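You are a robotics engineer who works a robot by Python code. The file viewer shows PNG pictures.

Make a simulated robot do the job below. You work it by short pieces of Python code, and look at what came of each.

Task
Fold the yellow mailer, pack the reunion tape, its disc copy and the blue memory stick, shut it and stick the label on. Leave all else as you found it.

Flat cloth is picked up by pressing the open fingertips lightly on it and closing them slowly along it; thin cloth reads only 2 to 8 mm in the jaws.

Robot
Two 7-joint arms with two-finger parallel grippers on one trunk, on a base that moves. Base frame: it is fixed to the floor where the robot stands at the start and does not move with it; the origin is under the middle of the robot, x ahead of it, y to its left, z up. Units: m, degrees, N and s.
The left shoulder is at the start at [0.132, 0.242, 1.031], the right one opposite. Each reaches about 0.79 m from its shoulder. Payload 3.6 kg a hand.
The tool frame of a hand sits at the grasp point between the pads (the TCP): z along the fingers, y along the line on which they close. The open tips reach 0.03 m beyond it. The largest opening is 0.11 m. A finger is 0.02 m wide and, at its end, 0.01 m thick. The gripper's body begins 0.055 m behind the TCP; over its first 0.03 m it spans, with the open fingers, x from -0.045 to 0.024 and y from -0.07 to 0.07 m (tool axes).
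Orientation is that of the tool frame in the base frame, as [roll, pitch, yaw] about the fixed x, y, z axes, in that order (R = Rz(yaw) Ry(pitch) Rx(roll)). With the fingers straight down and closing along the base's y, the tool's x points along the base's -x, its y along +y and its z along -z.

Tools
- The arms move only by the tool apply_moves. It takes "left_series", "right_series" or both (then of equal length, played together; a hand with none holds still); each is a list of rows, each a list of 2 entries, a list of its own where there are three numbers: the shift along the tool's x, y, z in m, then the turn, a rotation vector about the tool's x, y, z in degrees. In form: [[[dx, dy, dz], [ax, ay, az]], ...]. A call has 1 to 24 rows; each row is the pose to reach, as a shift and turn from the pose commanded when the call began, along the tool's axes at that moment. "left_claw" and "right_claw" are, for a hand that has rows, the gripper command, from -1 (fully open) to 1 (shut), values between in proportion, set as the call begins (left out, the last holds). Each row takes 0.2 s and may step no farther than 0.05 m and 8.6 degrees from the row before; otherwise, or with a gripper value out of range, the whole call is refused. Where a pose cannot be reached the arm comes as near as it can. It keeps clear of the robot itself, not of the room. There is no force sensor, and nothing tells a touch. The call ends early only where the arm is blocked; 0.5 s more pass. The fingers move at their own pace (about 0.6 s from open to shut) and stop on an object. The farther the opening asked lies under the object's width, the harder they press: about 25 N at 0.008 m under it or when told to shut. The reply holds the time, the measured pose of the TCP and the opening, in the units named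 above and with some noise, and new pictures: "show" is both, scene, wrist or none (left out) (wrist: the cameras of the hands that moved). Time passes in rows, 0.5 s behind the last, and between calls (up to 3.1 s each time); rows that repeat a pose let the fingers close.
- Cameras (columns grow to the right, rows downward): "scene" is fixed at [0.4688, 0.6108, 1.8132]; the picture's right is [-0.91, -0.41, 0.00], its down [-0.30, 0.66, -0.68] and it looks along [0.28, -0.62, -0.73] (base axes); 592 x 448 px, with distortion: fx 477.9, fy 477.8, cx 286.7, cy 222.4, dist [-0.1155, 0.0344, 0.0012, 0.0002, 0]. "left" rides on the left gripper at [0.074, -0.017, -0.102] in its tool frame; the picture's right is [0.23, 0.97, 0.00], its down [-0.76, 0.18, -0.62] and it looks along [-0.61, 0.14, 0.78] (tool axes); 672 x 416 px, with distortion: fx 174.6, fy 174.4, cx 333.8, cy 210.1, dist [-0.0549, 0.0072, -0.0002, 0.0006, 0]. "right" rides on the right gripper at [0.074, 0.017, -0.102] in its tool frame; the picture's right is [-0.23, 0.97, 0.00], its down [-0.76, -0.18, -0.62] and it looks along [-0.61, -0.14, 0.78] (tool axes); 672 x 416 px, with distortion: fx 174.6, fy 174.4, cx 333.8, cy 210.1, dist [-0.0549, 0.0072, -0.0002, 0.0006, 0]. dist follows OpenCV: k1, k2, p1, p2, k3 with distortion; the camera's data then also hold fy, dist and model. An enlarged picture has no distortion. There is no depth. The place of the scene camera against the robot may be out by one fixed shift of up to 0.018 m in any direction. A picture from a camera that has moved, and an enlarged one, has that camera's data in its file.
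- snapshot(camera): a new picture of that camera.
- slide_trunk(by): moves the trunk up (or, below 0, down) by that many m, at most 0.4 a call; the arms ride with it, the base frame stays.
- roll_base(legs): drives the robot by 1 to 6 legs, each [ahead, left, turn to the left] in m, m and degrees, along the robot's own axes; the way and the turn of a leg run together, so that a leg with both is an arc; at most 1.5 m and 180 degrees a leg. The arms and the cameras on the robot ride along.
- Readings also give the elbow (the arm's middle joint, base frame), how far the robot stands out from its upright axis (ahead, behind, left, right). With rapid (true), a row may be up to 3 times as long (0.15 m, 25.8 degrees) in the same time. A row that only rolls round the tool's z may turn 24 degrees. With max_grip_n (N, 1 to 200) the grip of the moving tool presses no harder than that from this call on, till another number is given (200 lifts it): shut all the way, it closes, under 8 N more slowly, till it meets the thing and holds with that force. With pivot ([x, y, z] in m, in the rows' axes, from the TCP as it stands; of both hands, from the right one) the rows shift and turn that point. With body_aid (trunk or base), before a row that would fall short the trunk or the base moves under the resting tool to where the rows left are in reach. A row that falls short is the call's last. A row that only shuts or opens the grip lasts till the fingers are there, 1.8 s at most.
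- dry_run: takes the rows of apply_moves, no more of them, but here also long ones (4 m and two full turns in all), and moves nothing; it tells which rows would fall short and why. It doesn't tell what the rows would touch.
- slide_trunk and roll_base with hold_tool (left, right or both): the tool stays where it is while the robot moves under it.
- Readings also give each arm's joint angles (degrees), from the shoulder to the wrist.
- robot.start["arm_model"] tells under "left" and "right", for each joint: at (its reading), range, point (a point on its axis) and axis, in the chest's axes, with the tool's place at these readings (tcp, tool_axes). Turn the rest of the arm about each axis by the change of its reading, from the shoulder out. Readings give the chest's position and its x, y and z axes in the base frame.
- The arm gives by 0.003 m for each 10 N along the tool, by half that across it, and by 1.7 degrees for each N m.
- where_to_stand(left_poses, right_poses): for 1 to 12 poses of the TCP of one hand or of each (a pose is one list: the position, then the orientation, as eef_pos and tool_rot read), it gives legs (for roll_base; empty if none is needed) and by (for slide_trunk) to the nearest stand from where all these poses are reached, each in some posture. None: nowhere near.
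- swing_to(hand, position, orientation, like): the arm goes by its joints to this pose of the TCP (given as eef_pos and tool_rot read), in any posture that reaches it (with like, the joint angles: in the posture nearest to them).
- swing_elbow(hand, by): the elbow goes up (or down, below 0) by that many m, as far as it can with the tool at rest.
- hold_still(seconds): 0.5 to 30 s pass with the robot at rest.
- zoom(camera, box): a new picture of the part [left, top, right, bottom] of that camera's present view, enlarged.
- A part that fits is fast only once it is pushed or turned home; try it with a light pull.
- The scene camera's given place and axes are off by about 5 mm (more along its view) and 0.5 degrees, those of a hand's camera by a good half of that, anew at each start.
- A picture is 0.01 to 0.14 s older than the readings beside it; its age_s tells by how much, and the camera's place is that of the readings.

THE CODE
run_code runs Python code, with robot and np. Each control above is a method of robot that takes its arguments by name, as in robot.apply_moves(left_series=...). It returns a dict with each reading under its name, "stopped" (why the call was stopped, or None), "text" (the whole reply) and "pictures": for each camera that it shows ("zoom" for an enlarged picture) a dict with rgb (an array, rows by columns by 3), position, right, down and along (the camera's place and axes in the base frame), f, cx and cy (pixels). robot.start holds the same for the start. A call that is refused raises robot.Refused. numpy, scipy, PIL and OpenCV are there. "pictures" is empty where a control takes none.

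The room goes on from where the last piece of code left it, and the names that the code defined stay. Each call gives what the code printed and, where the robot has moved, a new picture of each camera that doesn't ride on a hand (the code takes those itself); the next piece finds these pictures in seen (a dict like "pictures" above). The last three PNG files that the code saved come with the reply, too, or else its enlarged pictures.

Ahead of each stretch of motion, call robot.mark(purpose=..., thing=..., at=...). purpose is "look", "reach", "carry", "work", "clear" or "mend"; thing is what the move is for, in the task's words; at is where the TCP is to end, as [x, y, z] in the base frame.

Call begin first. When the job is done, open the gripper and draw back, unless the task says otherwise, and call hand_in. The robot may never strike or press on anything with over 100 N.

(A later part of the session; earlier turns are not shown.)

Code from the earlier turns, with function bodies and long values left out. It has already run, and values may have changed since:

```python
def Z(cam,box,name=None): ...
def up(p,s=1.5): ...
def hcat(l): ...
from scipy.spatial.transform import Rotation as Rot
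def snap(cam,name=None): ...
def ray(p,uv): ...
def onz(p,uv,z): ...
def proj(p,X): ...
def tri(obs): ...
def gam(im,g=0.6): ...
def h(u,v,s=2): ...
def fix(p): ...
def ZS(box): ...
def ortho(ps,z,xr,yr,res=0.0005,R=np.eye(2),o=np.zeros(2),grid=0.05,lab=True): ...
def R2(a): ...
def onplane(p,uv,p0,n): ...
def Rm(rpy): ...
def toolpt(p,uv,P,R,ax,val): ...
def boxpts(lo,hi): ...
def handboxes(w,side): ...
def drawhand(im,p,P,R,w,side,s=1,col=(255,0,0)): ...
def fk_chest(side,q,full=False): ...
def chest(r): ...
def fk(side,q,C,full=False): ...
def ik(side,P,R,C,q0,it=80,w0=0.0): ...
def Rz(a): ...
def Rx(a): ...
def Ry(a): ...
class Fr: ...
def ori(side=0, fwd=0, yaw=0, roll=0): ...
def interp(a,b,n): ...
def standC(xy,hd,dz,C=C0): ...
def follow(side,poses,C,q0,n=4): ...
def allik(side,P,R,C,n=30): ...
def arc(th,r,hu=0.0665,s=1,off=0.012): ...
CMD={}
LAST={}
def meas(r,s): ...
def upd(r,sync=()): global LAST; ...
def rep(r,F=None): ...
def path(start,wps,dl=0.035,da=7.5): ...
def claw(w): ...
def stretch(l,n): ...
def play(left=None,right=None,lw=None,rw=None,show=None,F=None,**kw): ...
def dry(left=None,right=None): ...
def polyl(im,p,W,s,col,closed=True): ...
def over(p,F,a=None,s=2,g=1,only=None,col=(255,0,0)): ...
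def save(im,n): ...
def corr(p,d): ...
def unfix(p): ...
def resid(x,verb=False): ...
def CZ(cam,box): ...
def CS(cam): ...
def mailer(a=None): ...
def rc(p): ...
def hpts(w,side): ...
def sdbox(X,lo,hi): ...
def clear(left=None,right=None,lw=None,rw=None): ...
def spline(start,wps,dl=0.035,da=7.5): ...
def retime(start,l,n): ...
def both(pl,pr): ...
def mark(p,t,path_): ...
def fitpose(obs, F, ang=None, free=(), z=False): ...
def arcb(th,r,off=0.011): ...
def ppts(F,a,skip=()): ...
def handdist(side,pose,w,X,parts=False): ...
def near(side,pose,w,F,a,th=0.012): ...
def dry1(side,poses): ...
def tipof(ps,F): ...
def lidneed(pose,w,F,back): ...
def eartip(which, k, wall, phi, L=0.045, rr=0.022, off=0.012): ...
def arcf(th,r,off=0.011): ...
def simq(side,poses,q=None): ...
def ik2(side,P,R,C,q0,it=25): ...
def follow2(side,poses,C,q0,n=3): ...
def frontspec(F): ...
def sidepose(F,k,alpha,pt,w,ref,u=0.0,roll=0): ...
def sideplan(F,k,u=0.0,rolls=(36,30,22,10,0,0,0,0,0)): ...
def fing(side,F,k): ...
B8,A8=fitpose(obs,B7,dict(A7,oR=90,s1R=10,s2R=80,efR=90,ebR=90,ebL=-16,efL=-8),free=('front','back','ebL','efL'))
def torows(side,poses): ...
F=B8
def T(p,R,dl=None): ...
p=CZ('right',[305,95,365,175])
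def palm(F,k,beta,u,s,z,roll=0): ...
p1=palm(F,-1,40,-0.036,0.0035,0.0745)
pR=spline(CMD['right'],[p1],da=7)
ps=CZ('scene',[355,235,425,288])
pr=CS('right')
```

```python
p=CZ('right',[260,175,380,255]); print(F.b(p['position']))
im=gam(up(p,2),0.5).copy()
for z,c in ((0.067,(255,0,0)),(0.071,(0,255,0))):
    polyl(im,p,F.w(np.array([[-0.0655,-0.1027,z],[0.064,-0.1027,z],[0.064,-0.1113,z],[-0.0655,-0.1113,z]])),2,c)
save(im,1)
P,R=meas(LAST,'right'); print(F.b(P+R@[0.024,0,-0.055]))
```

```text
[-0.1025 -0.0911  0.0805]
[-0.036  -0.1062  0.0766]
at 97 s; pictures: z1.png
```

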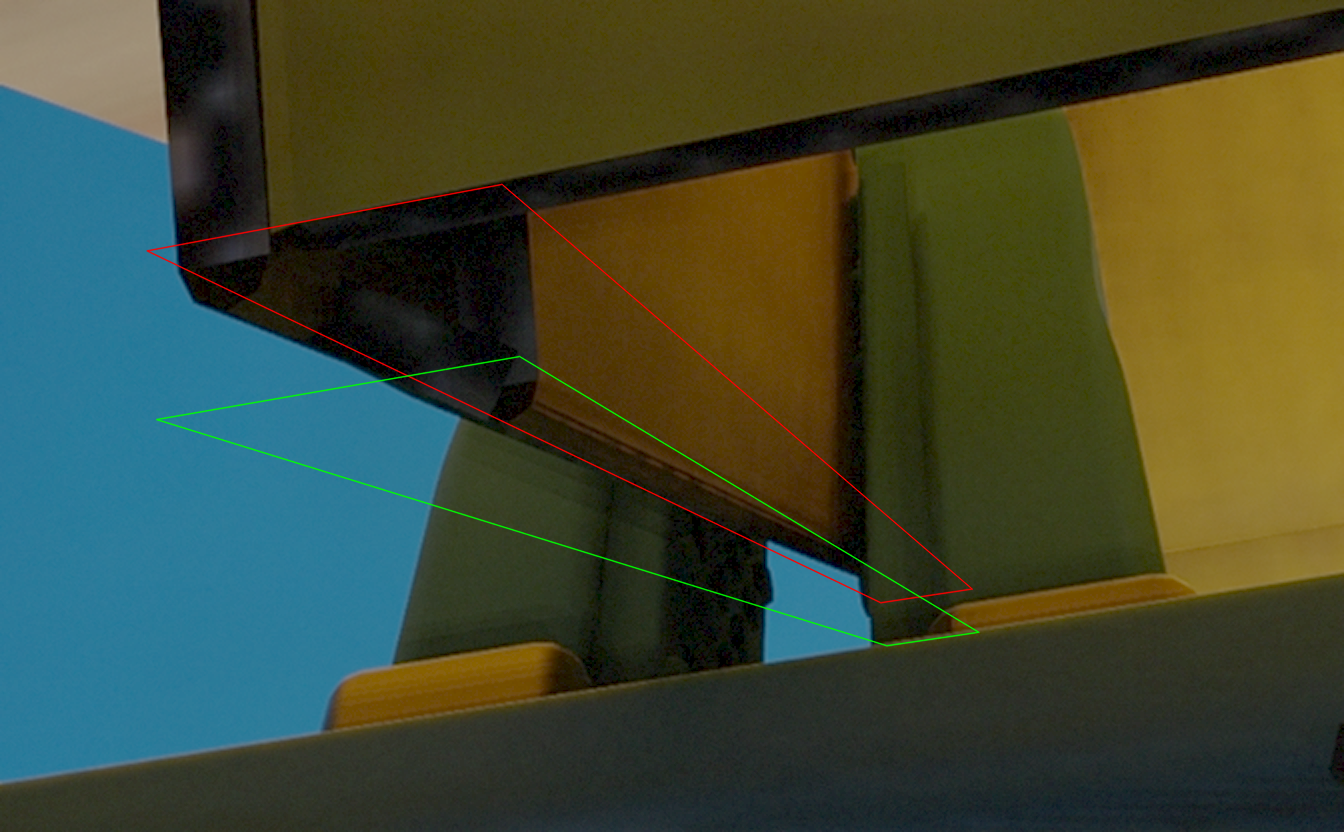

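```python
r=play(right=[palm(F,-1,40,-0.036,0.0032,0.0705)],rw=0.0125,F=F)
pR=[CMD['right']]*2+path(CMD['right'],[palm(F,-1,40,-0.036,0.0030,0.0620)+(0.003,)])
r=play(right=pR,rw=0.006,F=F)
def spinepic(side='right',k=-1,box=[260,175,380,255]):
    p=CZ(side,box); im=gam(up(p,2),0.5).copy()
    for z,c in ((0.068,(255,0,0)),(0.072,(0,255,0))):
        polyl(im,p,F.w(np.array([[-0.0655,k*0.1027,z],[0.064,k*0.1027,z],[0.064,k*0.1113,z],[-0.0655,k*0.1113,z]])),2,c)
    return im
save(spinepic(),1)
P,R=meas(LAST,'right'); print(F.b(P+R@[0.024,0,-0.055]))
ps=CZ('scene',[355,235,425,288]); save(gam(up(ps,2),0.55),3)
```

```text
t 98.1 stopped None
left tip [-0.0036  0.1086  0.0622] err mm [-1.  -1.1  5. ] deg [0.3 0.3 0. ] w 0.0601 q [ 106   26  -76   83  132 -128   12]
right tip [ 0.0383 -0.1056  0.0212] err mm [1.7 0.7 0.4] deg [-0.6  0.2 -0.1] w 0.0134 q [ 130   18 -125  105 -140   69  -98]
t 99.7 stopped None
left tip [-0.0037  0.1088  0.0622] err mm [-1.1 -0.9  5. ] deg [0.3 0.2 0. ] w 0.0603 q [ 105   26  -76   83  132 -128   12]
right tip [ 0.0365 -0.106   0.0215] err mm [-0.2  1.1  9.1] deg [-0.4 -0.1  0.8] w 0.0094 q [ 130   18 -125  105 -141   68  -98]
[-0.0368 -0.1067  0.0708]
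at 100 s; pictures: scene, z1.png, z3.png
```

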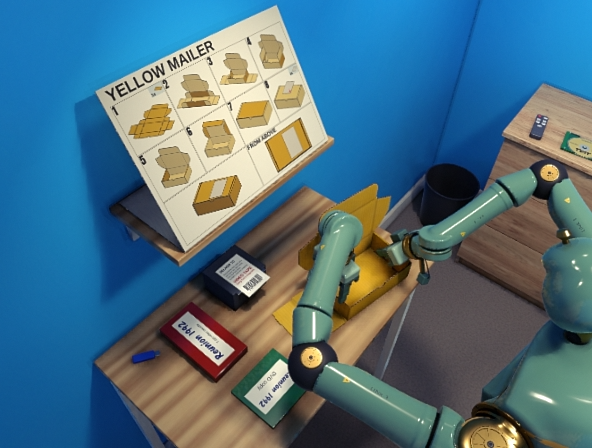

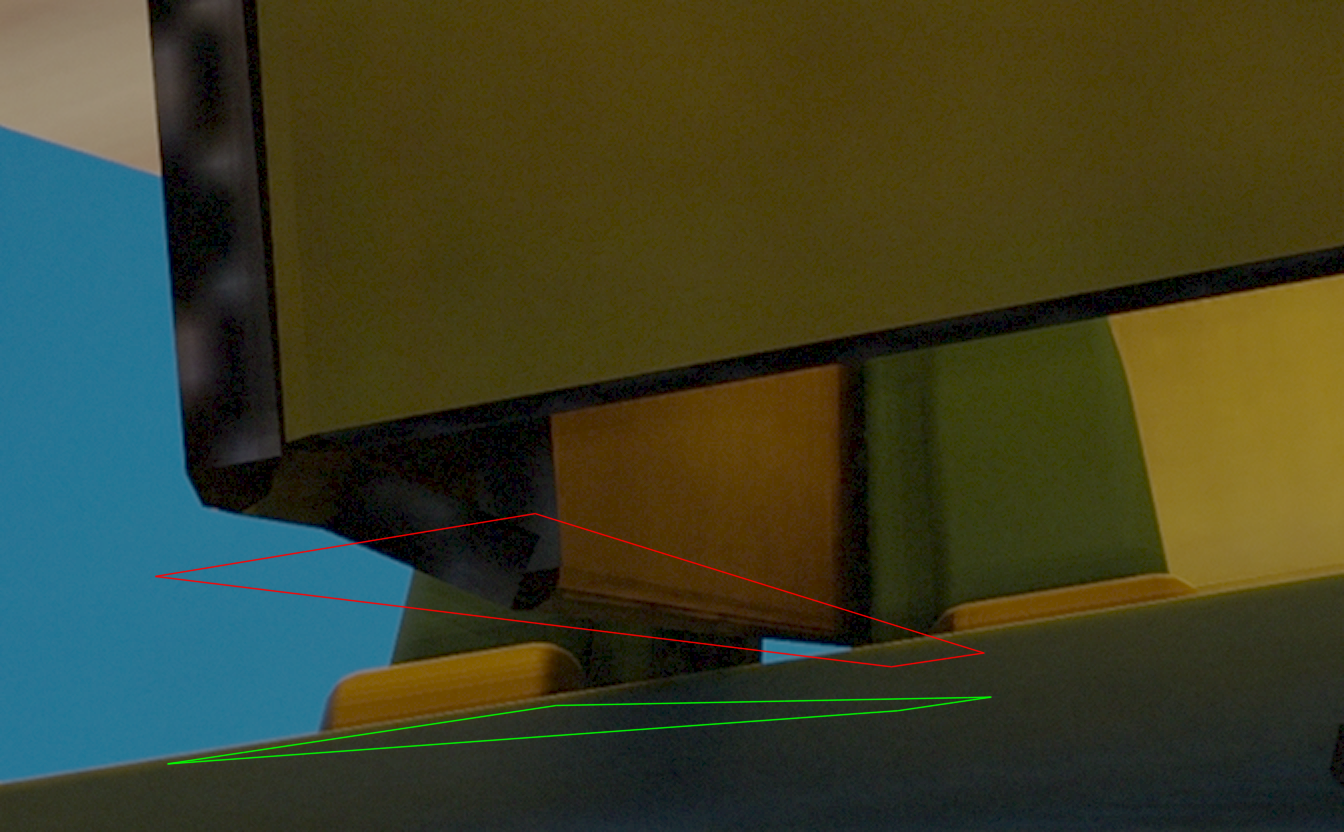

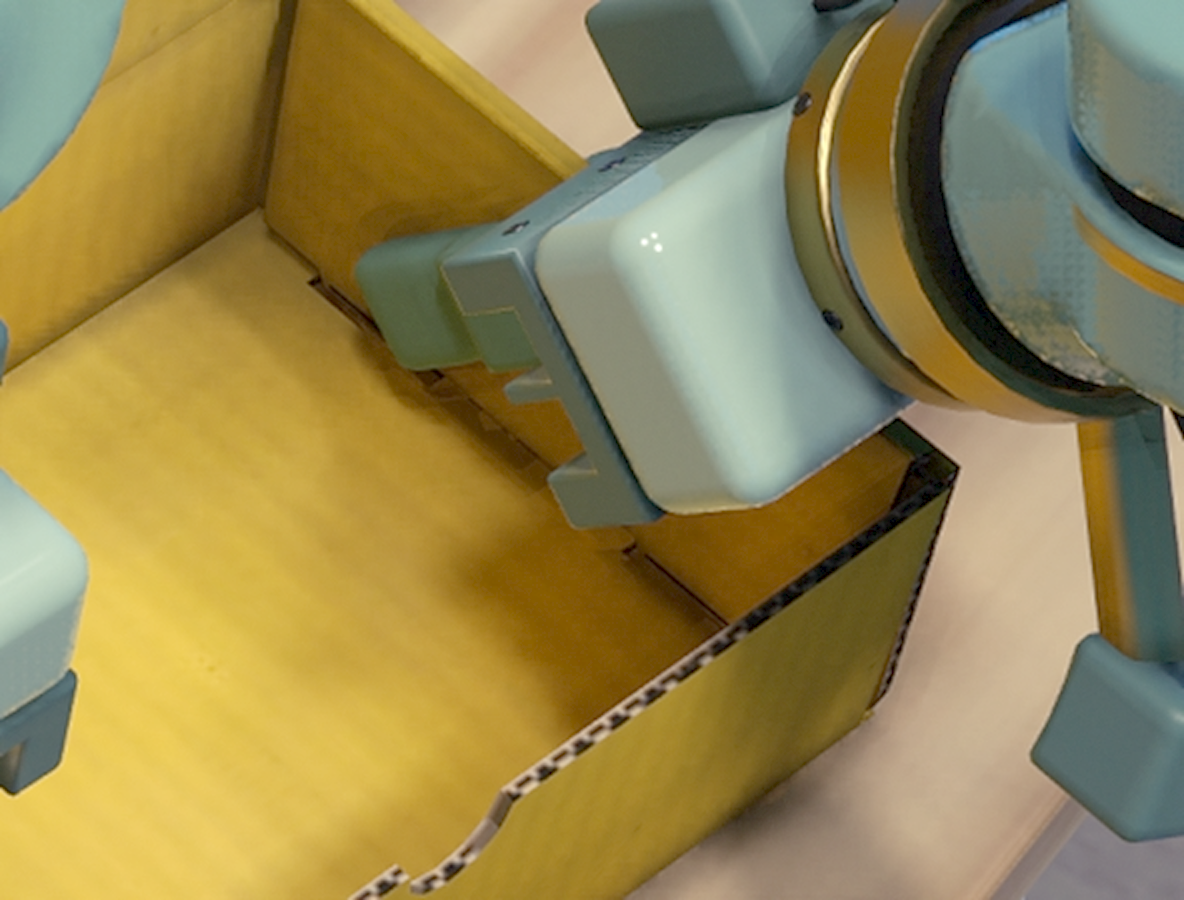

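```python
r=play(right=[CMD['right']]*2,rw=0.0095,F=F)
save(spinepic(),1)
P,R=meas(LAST,'right'); print(F.b(P+R@[0.024,0,-0.055]))
ps=CZ('scene',[355,235,425,288]); save(gam(up(ps,2),0.55),3)
```

```text
t 100.4 stopped None
left tip [-0.0038  0.1088  0.0622] err mm [-1.1 -0.8  5. ] deg [0.3 0.3 0. ] w 0.0599 q [ 105   26  -76   83  132 -128   12]
right tip [ 0.0366 -0.1074  0.0171] err mm [-0.4 -0.   4.9] deg [-0.4  0.5  0.3] w 0.0102 q [ 130   18 -125  105 -140   68  -98]
[-0.0362 -0.1072  0.067 ]
at 100 s; pictures: scene, z1.png, z3.png
```

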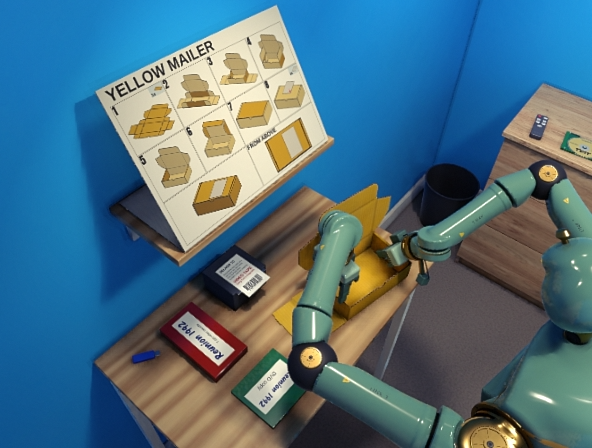

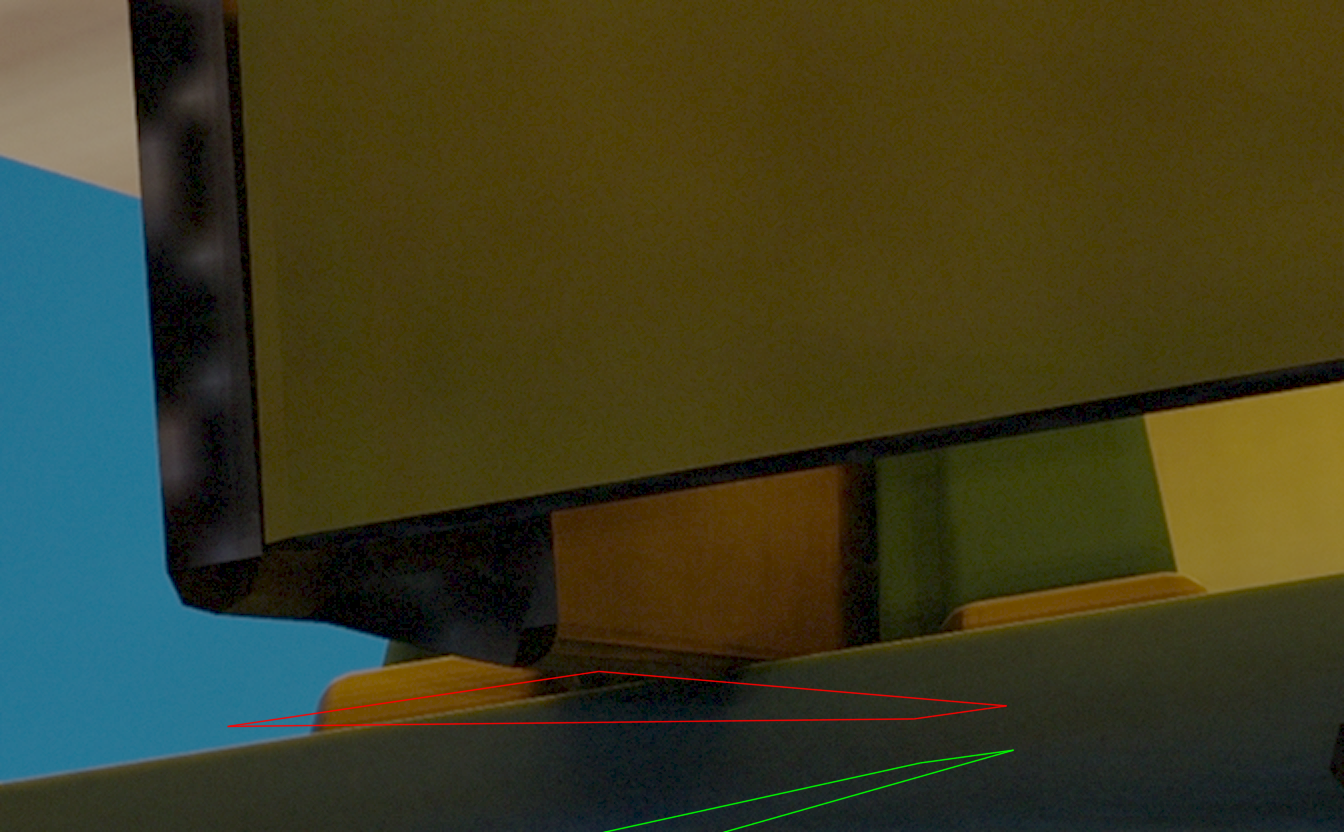

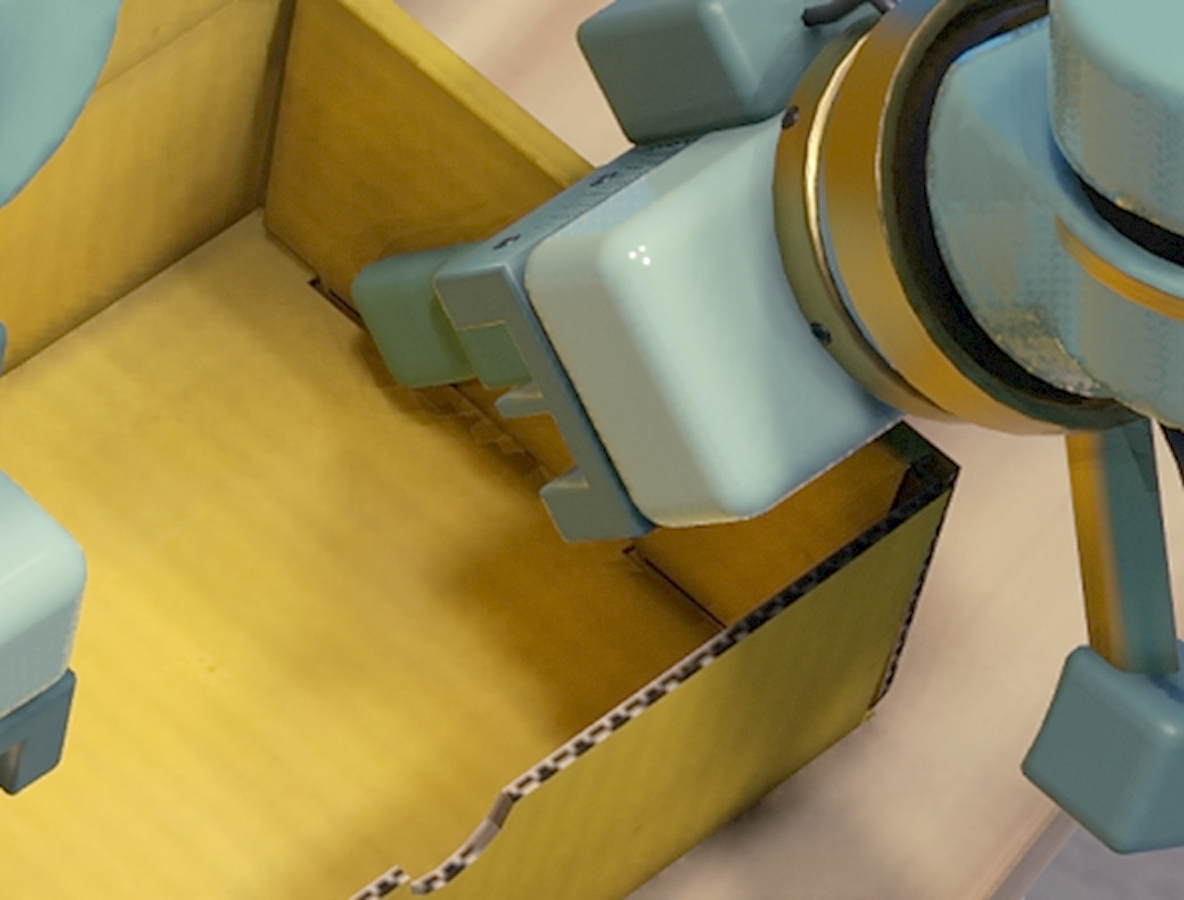

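```python
pR=path(CMD['right'],[palm(F,-1,40,-0.036,0.0030,0.0570)+(0.0025,)])
r=play(right=pR,F=F)
save(spinepic(),1)
P,R=meas(LAST,'right'); print(F.b(P+R@[0.024,0,-0.055]))
ps=CZ('scene',[355,235,425,288]); save(gam(up(ps,2),0.55),3)
```

```text
t 101.2 stopped None
left tip [-0.0038  0.1088  0.0623] err mm [-1.1 -0.8  5.1] deg [0.2 0.2 0. ] w 0.0599 q [ 105   26  -76   83  132 -128   12]
right tip [ 0.0359 -0.1061  0.0146] err mm [-0.2  1.4  7.6] deg [-0.1  0.9  0.1] w 0.0106 q [ 130   18 -125  104 -140   68  -98]
[-0.0365 -0.1057  0.0652]
at 101 s; pictures: scene, z1.png, z3.png
```

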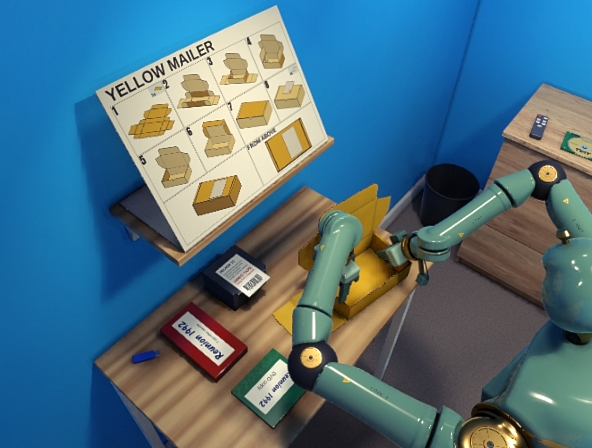

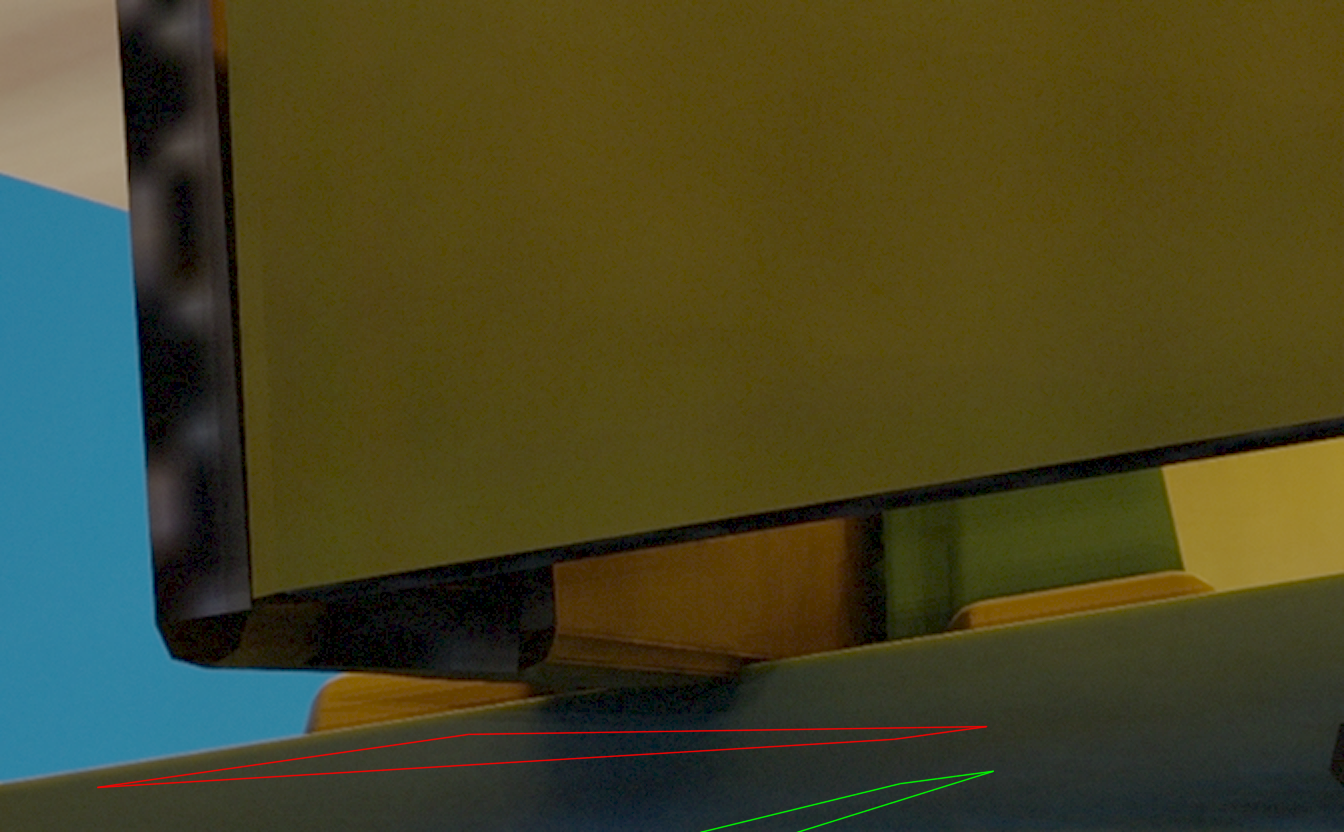

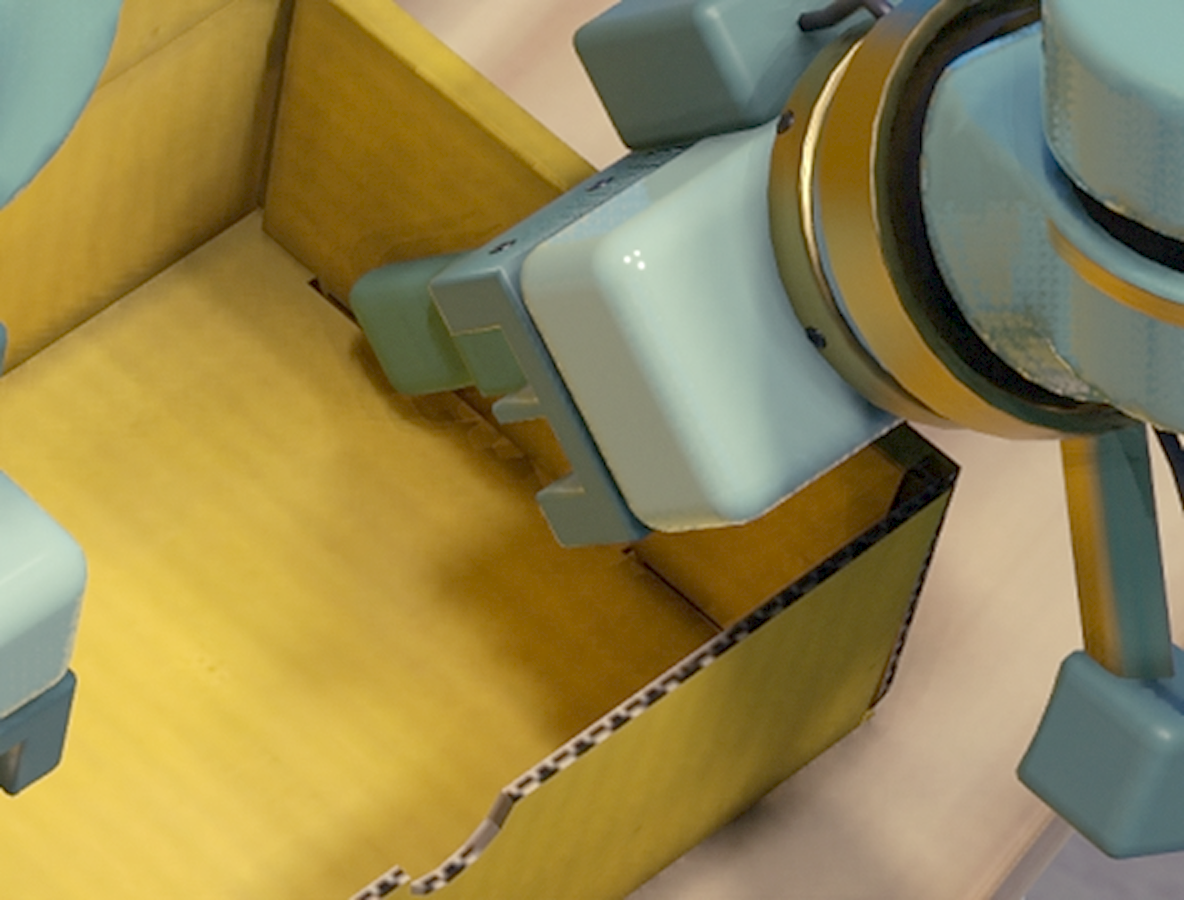

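```python
pR=path(CMD['right'],[palm(F,-1,40,-0.036,0.0035,0.0540)+(0.0016,)])
r=play(right=pR,F=F)
save(spinepic(),1)
P,R=meas(LAST,'right'); print(F.b(P+R@[0.024,0,-0.055])); print([l for l in r['text'].split('\n') if not l.startswith(('left','right','chest','trunk','robot','stands'))])
ps=CZ('scene',[355,235,425,288]); save(gam(up(ps,2),0.55),3)
```

```text
t 101.8 stopped None
left tip [-0.0039  0.1088  0.0623] err mm [-1.3 -0.8  5.1] deg [0.3 0.2 0. ] w 0.0598 q [ 105   26  -76   83  132 -128   12]
right tip [ 0.0354 -0.1063  0.0148] err mm [-1.   0.9 10.8] deg [-0.   0.9  0.1] w 0.0105 q [ 130   18 -125  104 -140   68  -98]
[-0.037  -0.1061  0.0655]
['t: 101.8']
at 102 s; pictures: scene, z1.png, z3.png
```

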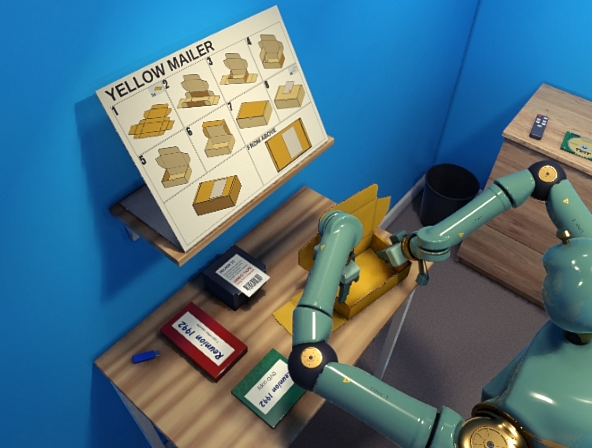

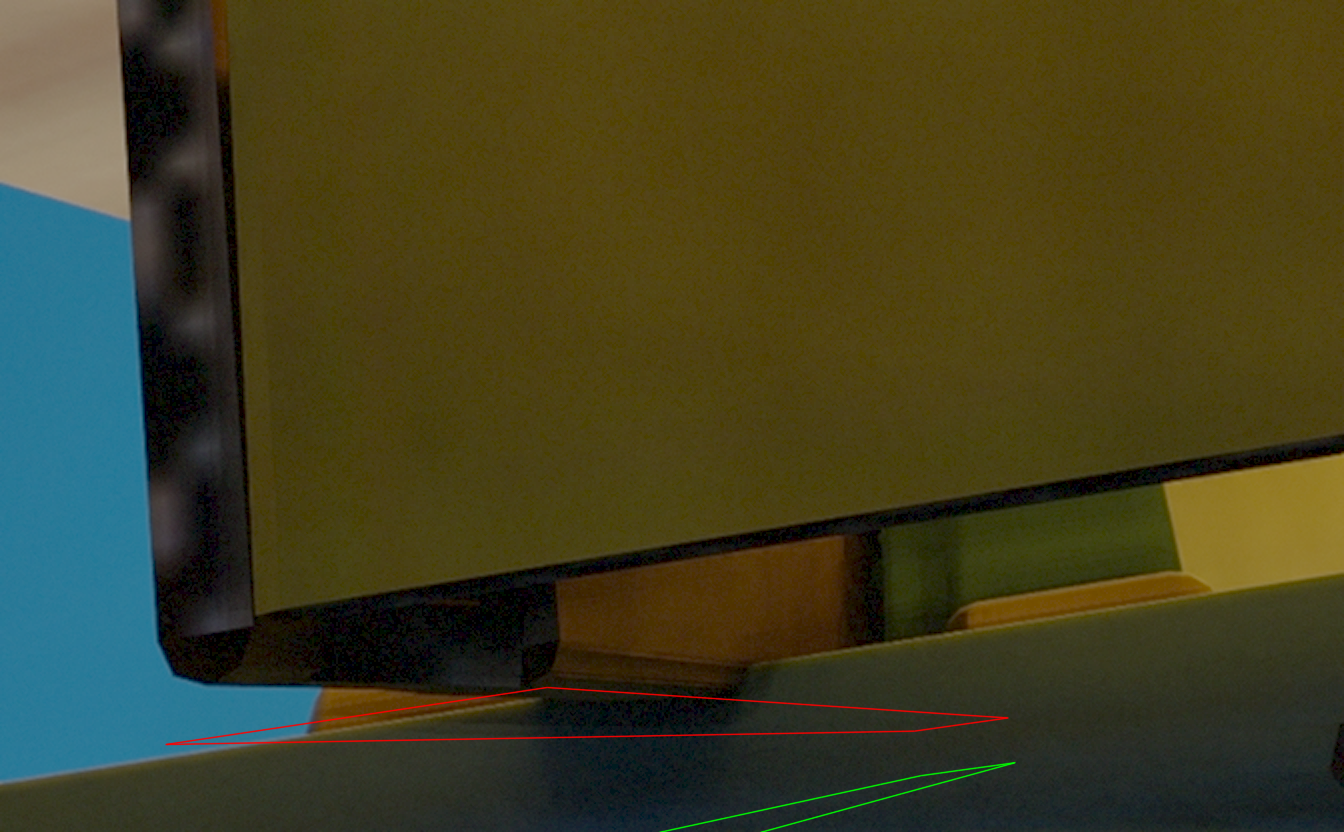

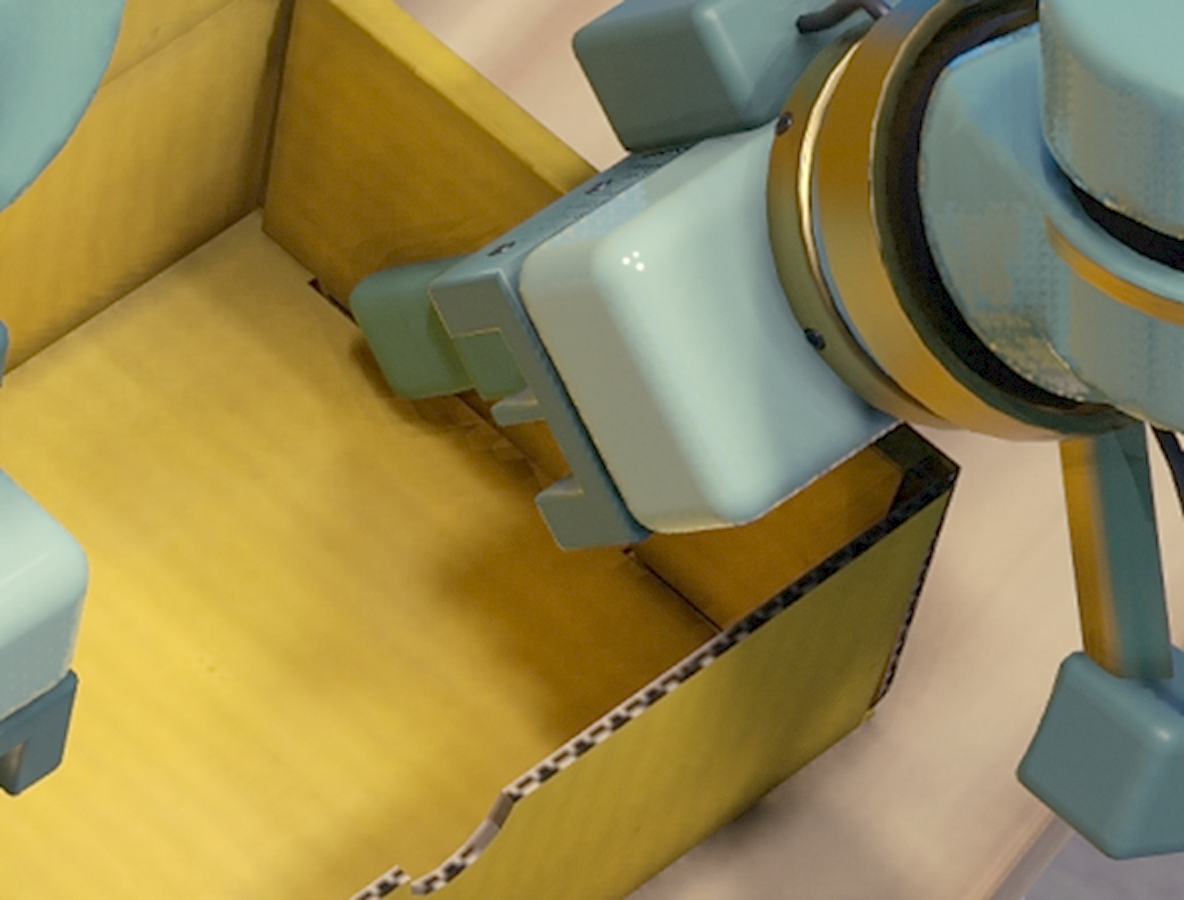

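```python
pR=path(CMD['right'],[palm(F,-1,40,-0.036,0.0035,0.0740)+(0.007,)])
mark('work','yellow mailer: check right wall holds',pR)
r=play(right=pR,rw=0.024,F=F)
save(spinepic(),1)
ps=CZ('scene',[355,235,425,288]); save(gam(up(ps,2),0.55),3)
```

```text
t 103.2 stopped None
left tip [-0.0039  0.1088  0.0622] err mm [-1.2 -0.8  5. ] deg [0.4 0.3 0. ] w 0.0598 q [ 106   26  -76   83  132 -128   12]
right tip [ 0.0375 -0.1067  0.0249] err mm [ 0.4 -0.2  0.6] deg [-0.6  0.1  0.1] w 0.0237 q [ 131   18 -125  105 -140   69  -98]
at 103 s; pictures: scene, z1.png, z3.png
```

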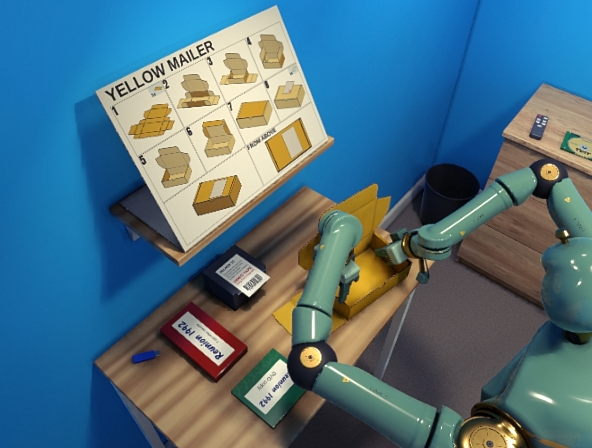

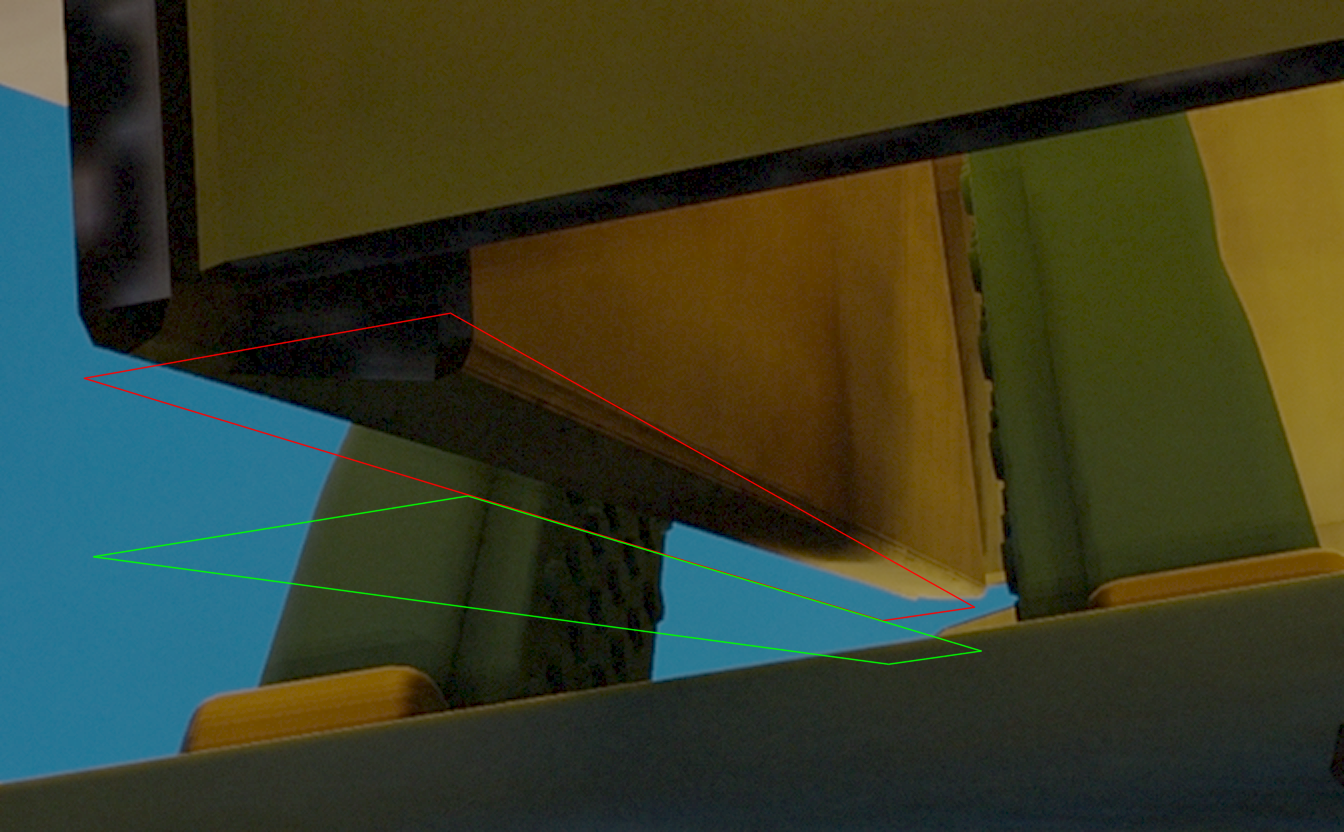

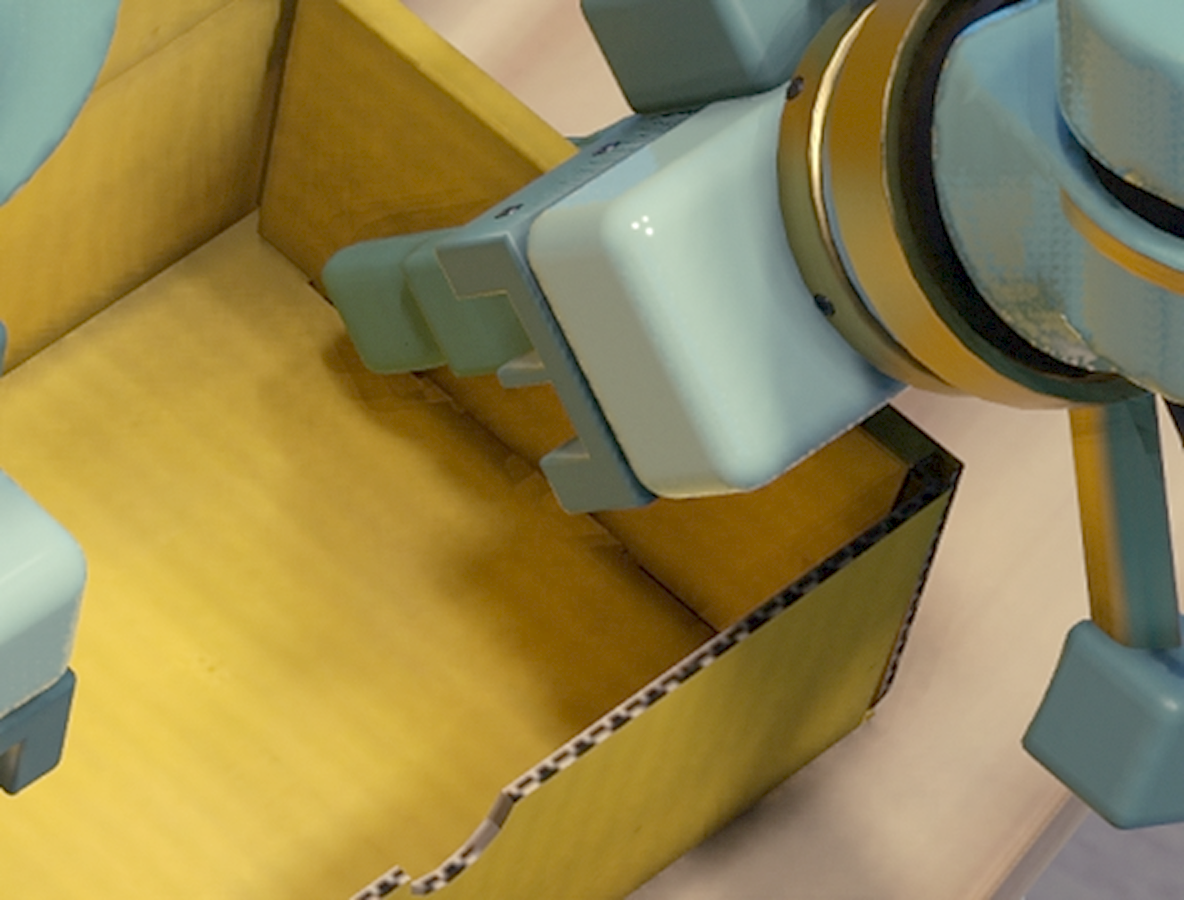

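```python
A8.update(front=84,back=84,s1R=78,s2R=102,efL=84,ebL=85)
def rotabout(pose,F,axis,pt,ang):
    R=F.R@Rot.from_rotvec(np.array(axis,float)*np.radians(ang)).as_matrix()@F.R.T; c=F.w(np.array(pt,float))
    return (c+R@(pose[0]-c),R@pose[1])
class FT:
    def __init__(s,F,ang):
        s.F=F; s.Rt=Rx(ang); s.c=np.array([0,-0.1113,0])
    def w(s,p): return s.F.w((np.asarray(p)-s.c)@s.Rt.T+s.c)
RH0=CMD['right']; TAU=11
Ft=FT(F,TAU); print(F.b(Ft.w(mailer(A8)['iL'])).round(4)[[0,1,3]])
wl=[T((-0.003,0.112,0.082),ori(0,0,0,90),0.012),T((-0.005,0.20,0.112),ori(-20,0,0,50)),T((-0.004,0.268,0.085),ori(-42,0,0,14)),T((-0.002,0.262,0.045),ori(-52,0,0,0),0.025),T((0,0.236,0.026),ori(-52,0,0,0),0.02),T((0,0.214,0.024),ori(-52,0,0,0),0.015)]
pL=spline(CMD['left'],wl,da=8); print(len(pL))
n=len(pL); ta=np.interp(np.arange(1,n+1),[0,6,12,n],[0,0,TAU,TAU])
pR=[rotabout(RH0,F,(1,0,0),(0,-0.1113,0),t) for t in ta]
clear(left=pL,right=pR,lw=0.0)
for x,t in zip(pL,ta): print(tipof(x,F).round(3),round(t,1),near('left',x,0.0,FT(F,t),A8,0.012))
dry(left=pL,right=pR)
```

```text
[[-0.0656  0.1743  0.0574]
 [-0.0625  0.2341  0.069 ]
 [-0.0478  0.2376  0.0697]]
23
n 23 {'Ltable': (0.0161, 22), 'Lshelf': (0.0233, 13), 'Ltape': (0.0162, 19), 'Ldisc': (0.021, 22), 'Llabel': (0.0405, 22), 'Rtable': (0.0143, 11)}
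[-0.003  0.11   0.068] 0.0 []
[-0.003  0.111  0.077] 0.0 []
[-0.003  0.113  0.084] 0.0 []
[-0.003  0.119  0.09 ] 0.0 []
[-0.004  0.13   0.096] 0.0 []
[-0.004  0.145  0.101] 0.0 []
[-0.005  0.161  0.105] 1.8 []
[-0.005  0.177  0.109] 3.7 []
[-0.005  0.191  0.111] 5.5 []
[-0.005  0.204  0.112] 7.3 []
[-0.005  0.217  0.111] 9.2 []
[-0.005  0.23   0.109] 11.0 []
[-0.005  0.244  0.105] 11.0 []
[-0.005  0.256  0.1  ] 11.0 []
[-0.005  0.264  0.094] 11.0 []
[-0.004  0.268  0.087] 11.0 []
[-0.004  0.267  0.078] 11.0 []
[-0.003  0.264  0.062] 11.0 []
[-0.002  0.262  0.046] 11.0 []
[-0.001  0.253  0.034] 11.0 []
[-0.     0.238  0.026] 11.0 []
[0.    0.226 0.025] 11.0 []
[0.    0.214 0.024] 11.0 ['f-iL 7']
every row is in reach
at 103 s; pictures: scene
```

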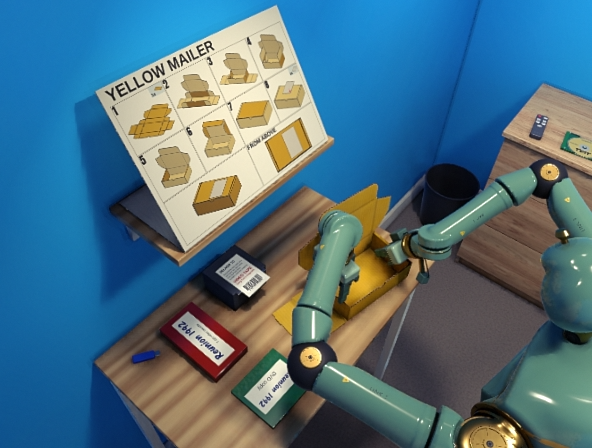

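```python
pL=path(CMD['left'],[T((-0.003,0.112,0.080),ori(0,0,0,90),0.008)])
mark('reach','yellow mailer: left side wall',[T((0,0.214,0.024),ori(-52,0,0,0))])
RH0=palm(F,-1,40,-0.036,0.0030,0.0740)
r=play(left=pL,right=[RH0]*len(pL),rw=0.002,F=F)
wl=[T((-0.008,0.17,0.078),ori(-18,4,0,62)),T((-0.008,0.245,0.060),ori(-40,4,0,22)),T((-0.004,0.262,0.042),ori(-50,1,0,4),0.025),T((0,0.240,0.027),ori(-52,0,0,0),0.012),T((0,0.214,0.024),ori(-52,0,0,0),0.013)]
pL=spline(CMD['left'],wl,da=8); n=len(pL); print(n)
ta=np.interp(np.arange(1,n+1),[0,9,14,n],[0,0,TAU,TAU])
pR=[rotabout(RH0,F,(1,0,0),(0,-0.1113,0),t) for t in ta]
clear(left=pL,right=pR,lw=0.0)
for x,t in zip(pL,ta): print(tipof(x,F).round(3),round(t,1),near('left',x,0.0,FT(F,t),A8,0.015))
pl=CS('left'); save(over(pl,F,A8,g=0.8,only=['floor','front','back','efL','ebL','oL','iL']),1)
```

```text
t 105.0 stopped None
left tip [-0.0052  0.1116  0.08  ] err mm [-2.1  0.5 -0. ] deg [ 0.3  0.2 -0.1] w 0.061 q [ 107   27  -75   83  135 -131   14]
right tip [ 0.0376 -0.1084  0.0236] err mm [ 0.  -1.3 -0.6] deg [-0.6  0.4  0. ] w 0.0091 q [ 131   18 -125  105 -140   69  -98]
19
n 19 {'Ltable': (0.0161, 18), 'Ltape': (0.0136, 15), 'Ldisc': (0.021, 18), 'Llabel': (0.0405, 18), 'Rtable': (0.0156, 13)}
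[-0.004  0.125  0.08 ] 0.0 []
[-0.006  0.137  0.08 ] 0.0 []
[-0.007  0.15   0.079] 0.0 []
[-0.007  0.162  0.078] 0.0 []
[-0.008  0.175  0.078] 0.0 []
[-0.009  0.188  0.076] 0.0 []
[-0.01   0.201  0.074] 0.0 []
[-0.01   0.214  0.071] 0.0 []
[-0.01   0.226  0.068] 0.0 []
[-0.009  0.236  0.064] 2.2 []
[-0.008  0.245  0.06 ] 4.4 []
[-0.006  0.252  0.055] 6.6 []
[-0.005  0.259  0.049] 8.8 ['f-iL 15']
[-0.004  0.262  0.043] 11.0 []
[-0.003  0.258  0.037] 11.0 []
[-0.001  0.248  0.03 ] 11.0 []
[0.    0.237 0.026] 11.0 []
[0.001 0.226 0.025] 11.0 ['f-iL 14']
[0.    0.214 0.024] 11.0 ['f-iL 7']
at 105 s; pictures: scene, z1.png
```

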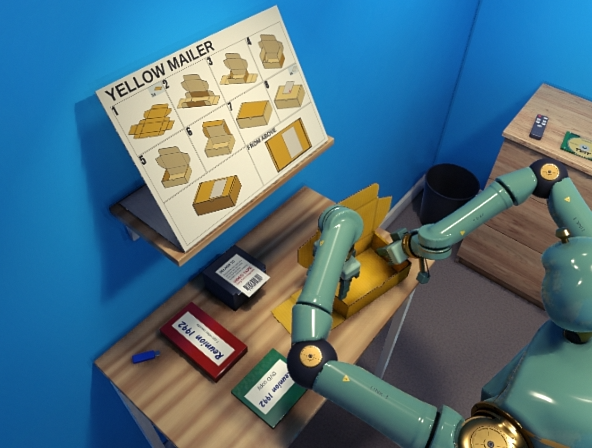

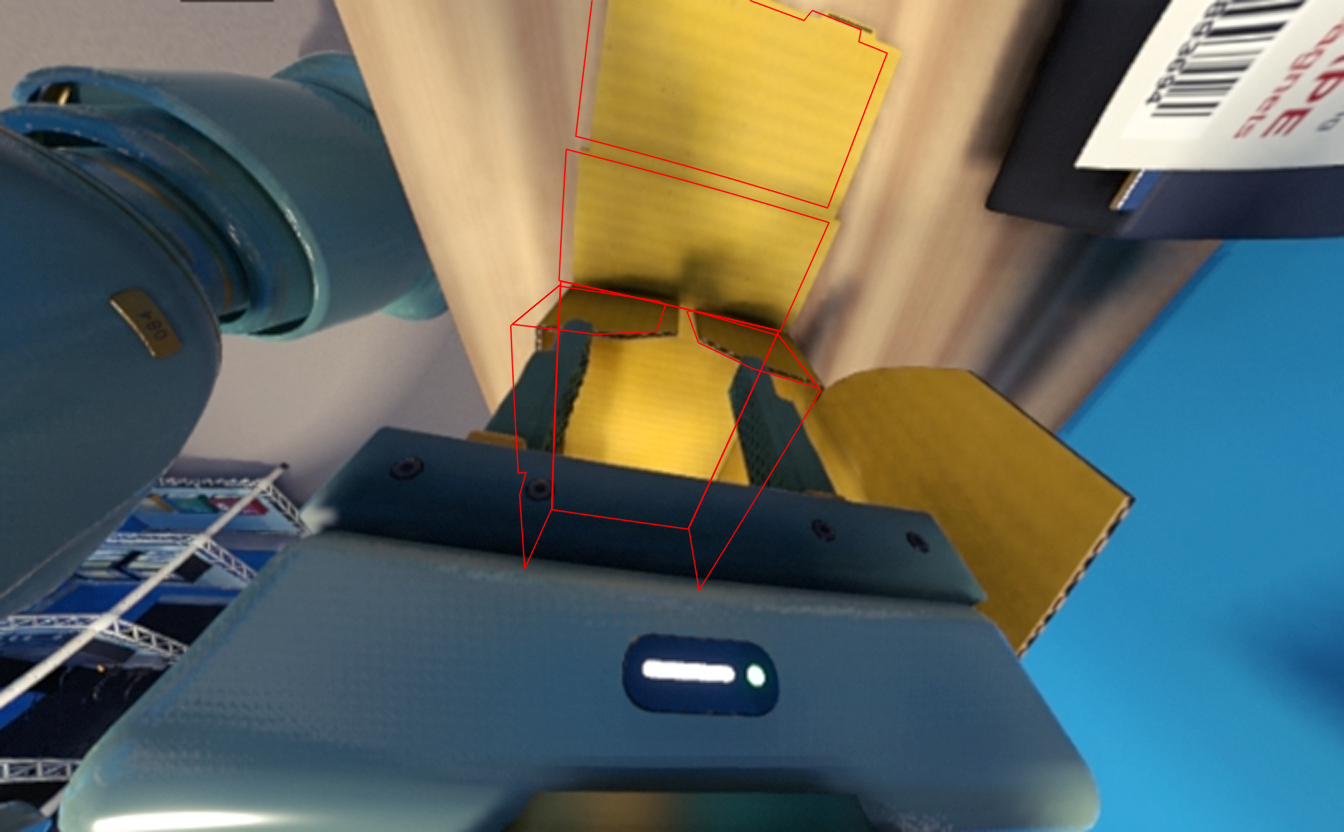

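```python
ps=CZ('scene',[265,215,425,335]); pr=CS('right')
obs=[(pl,h(900,50),('iL',10)),(pl,h(577,148),('oL',1)),(pl,h(839,221),('oL',2)),(pl,h(570,287),('oL',0)),(pl,h(790,333),('oL',3))]
B9,_=fitpose(obs,F,A8)
A9=dict(A8,front=89,back=87)
save(over(ps,B9,A9,only=['floor','front','back','oR','oL','iL','efL','ebL']),2)
save(over(pl,B9,A9,g=0.8,only=['floor','front','back','efL','ebL','oL','iL']),1)
save(over(pr,B9,A9,g=0.6,only=['front','oR']),3)
```

```text
shift [0.0081 0.0007 0.    ] yaw -27.71 {} res [-0.7  0.7  0.2  2.   0.3  0.3 -0.1 -2.3  0.2 -1.5]
at 105 s; pictures: z2.png, z1.png, z3.png
```

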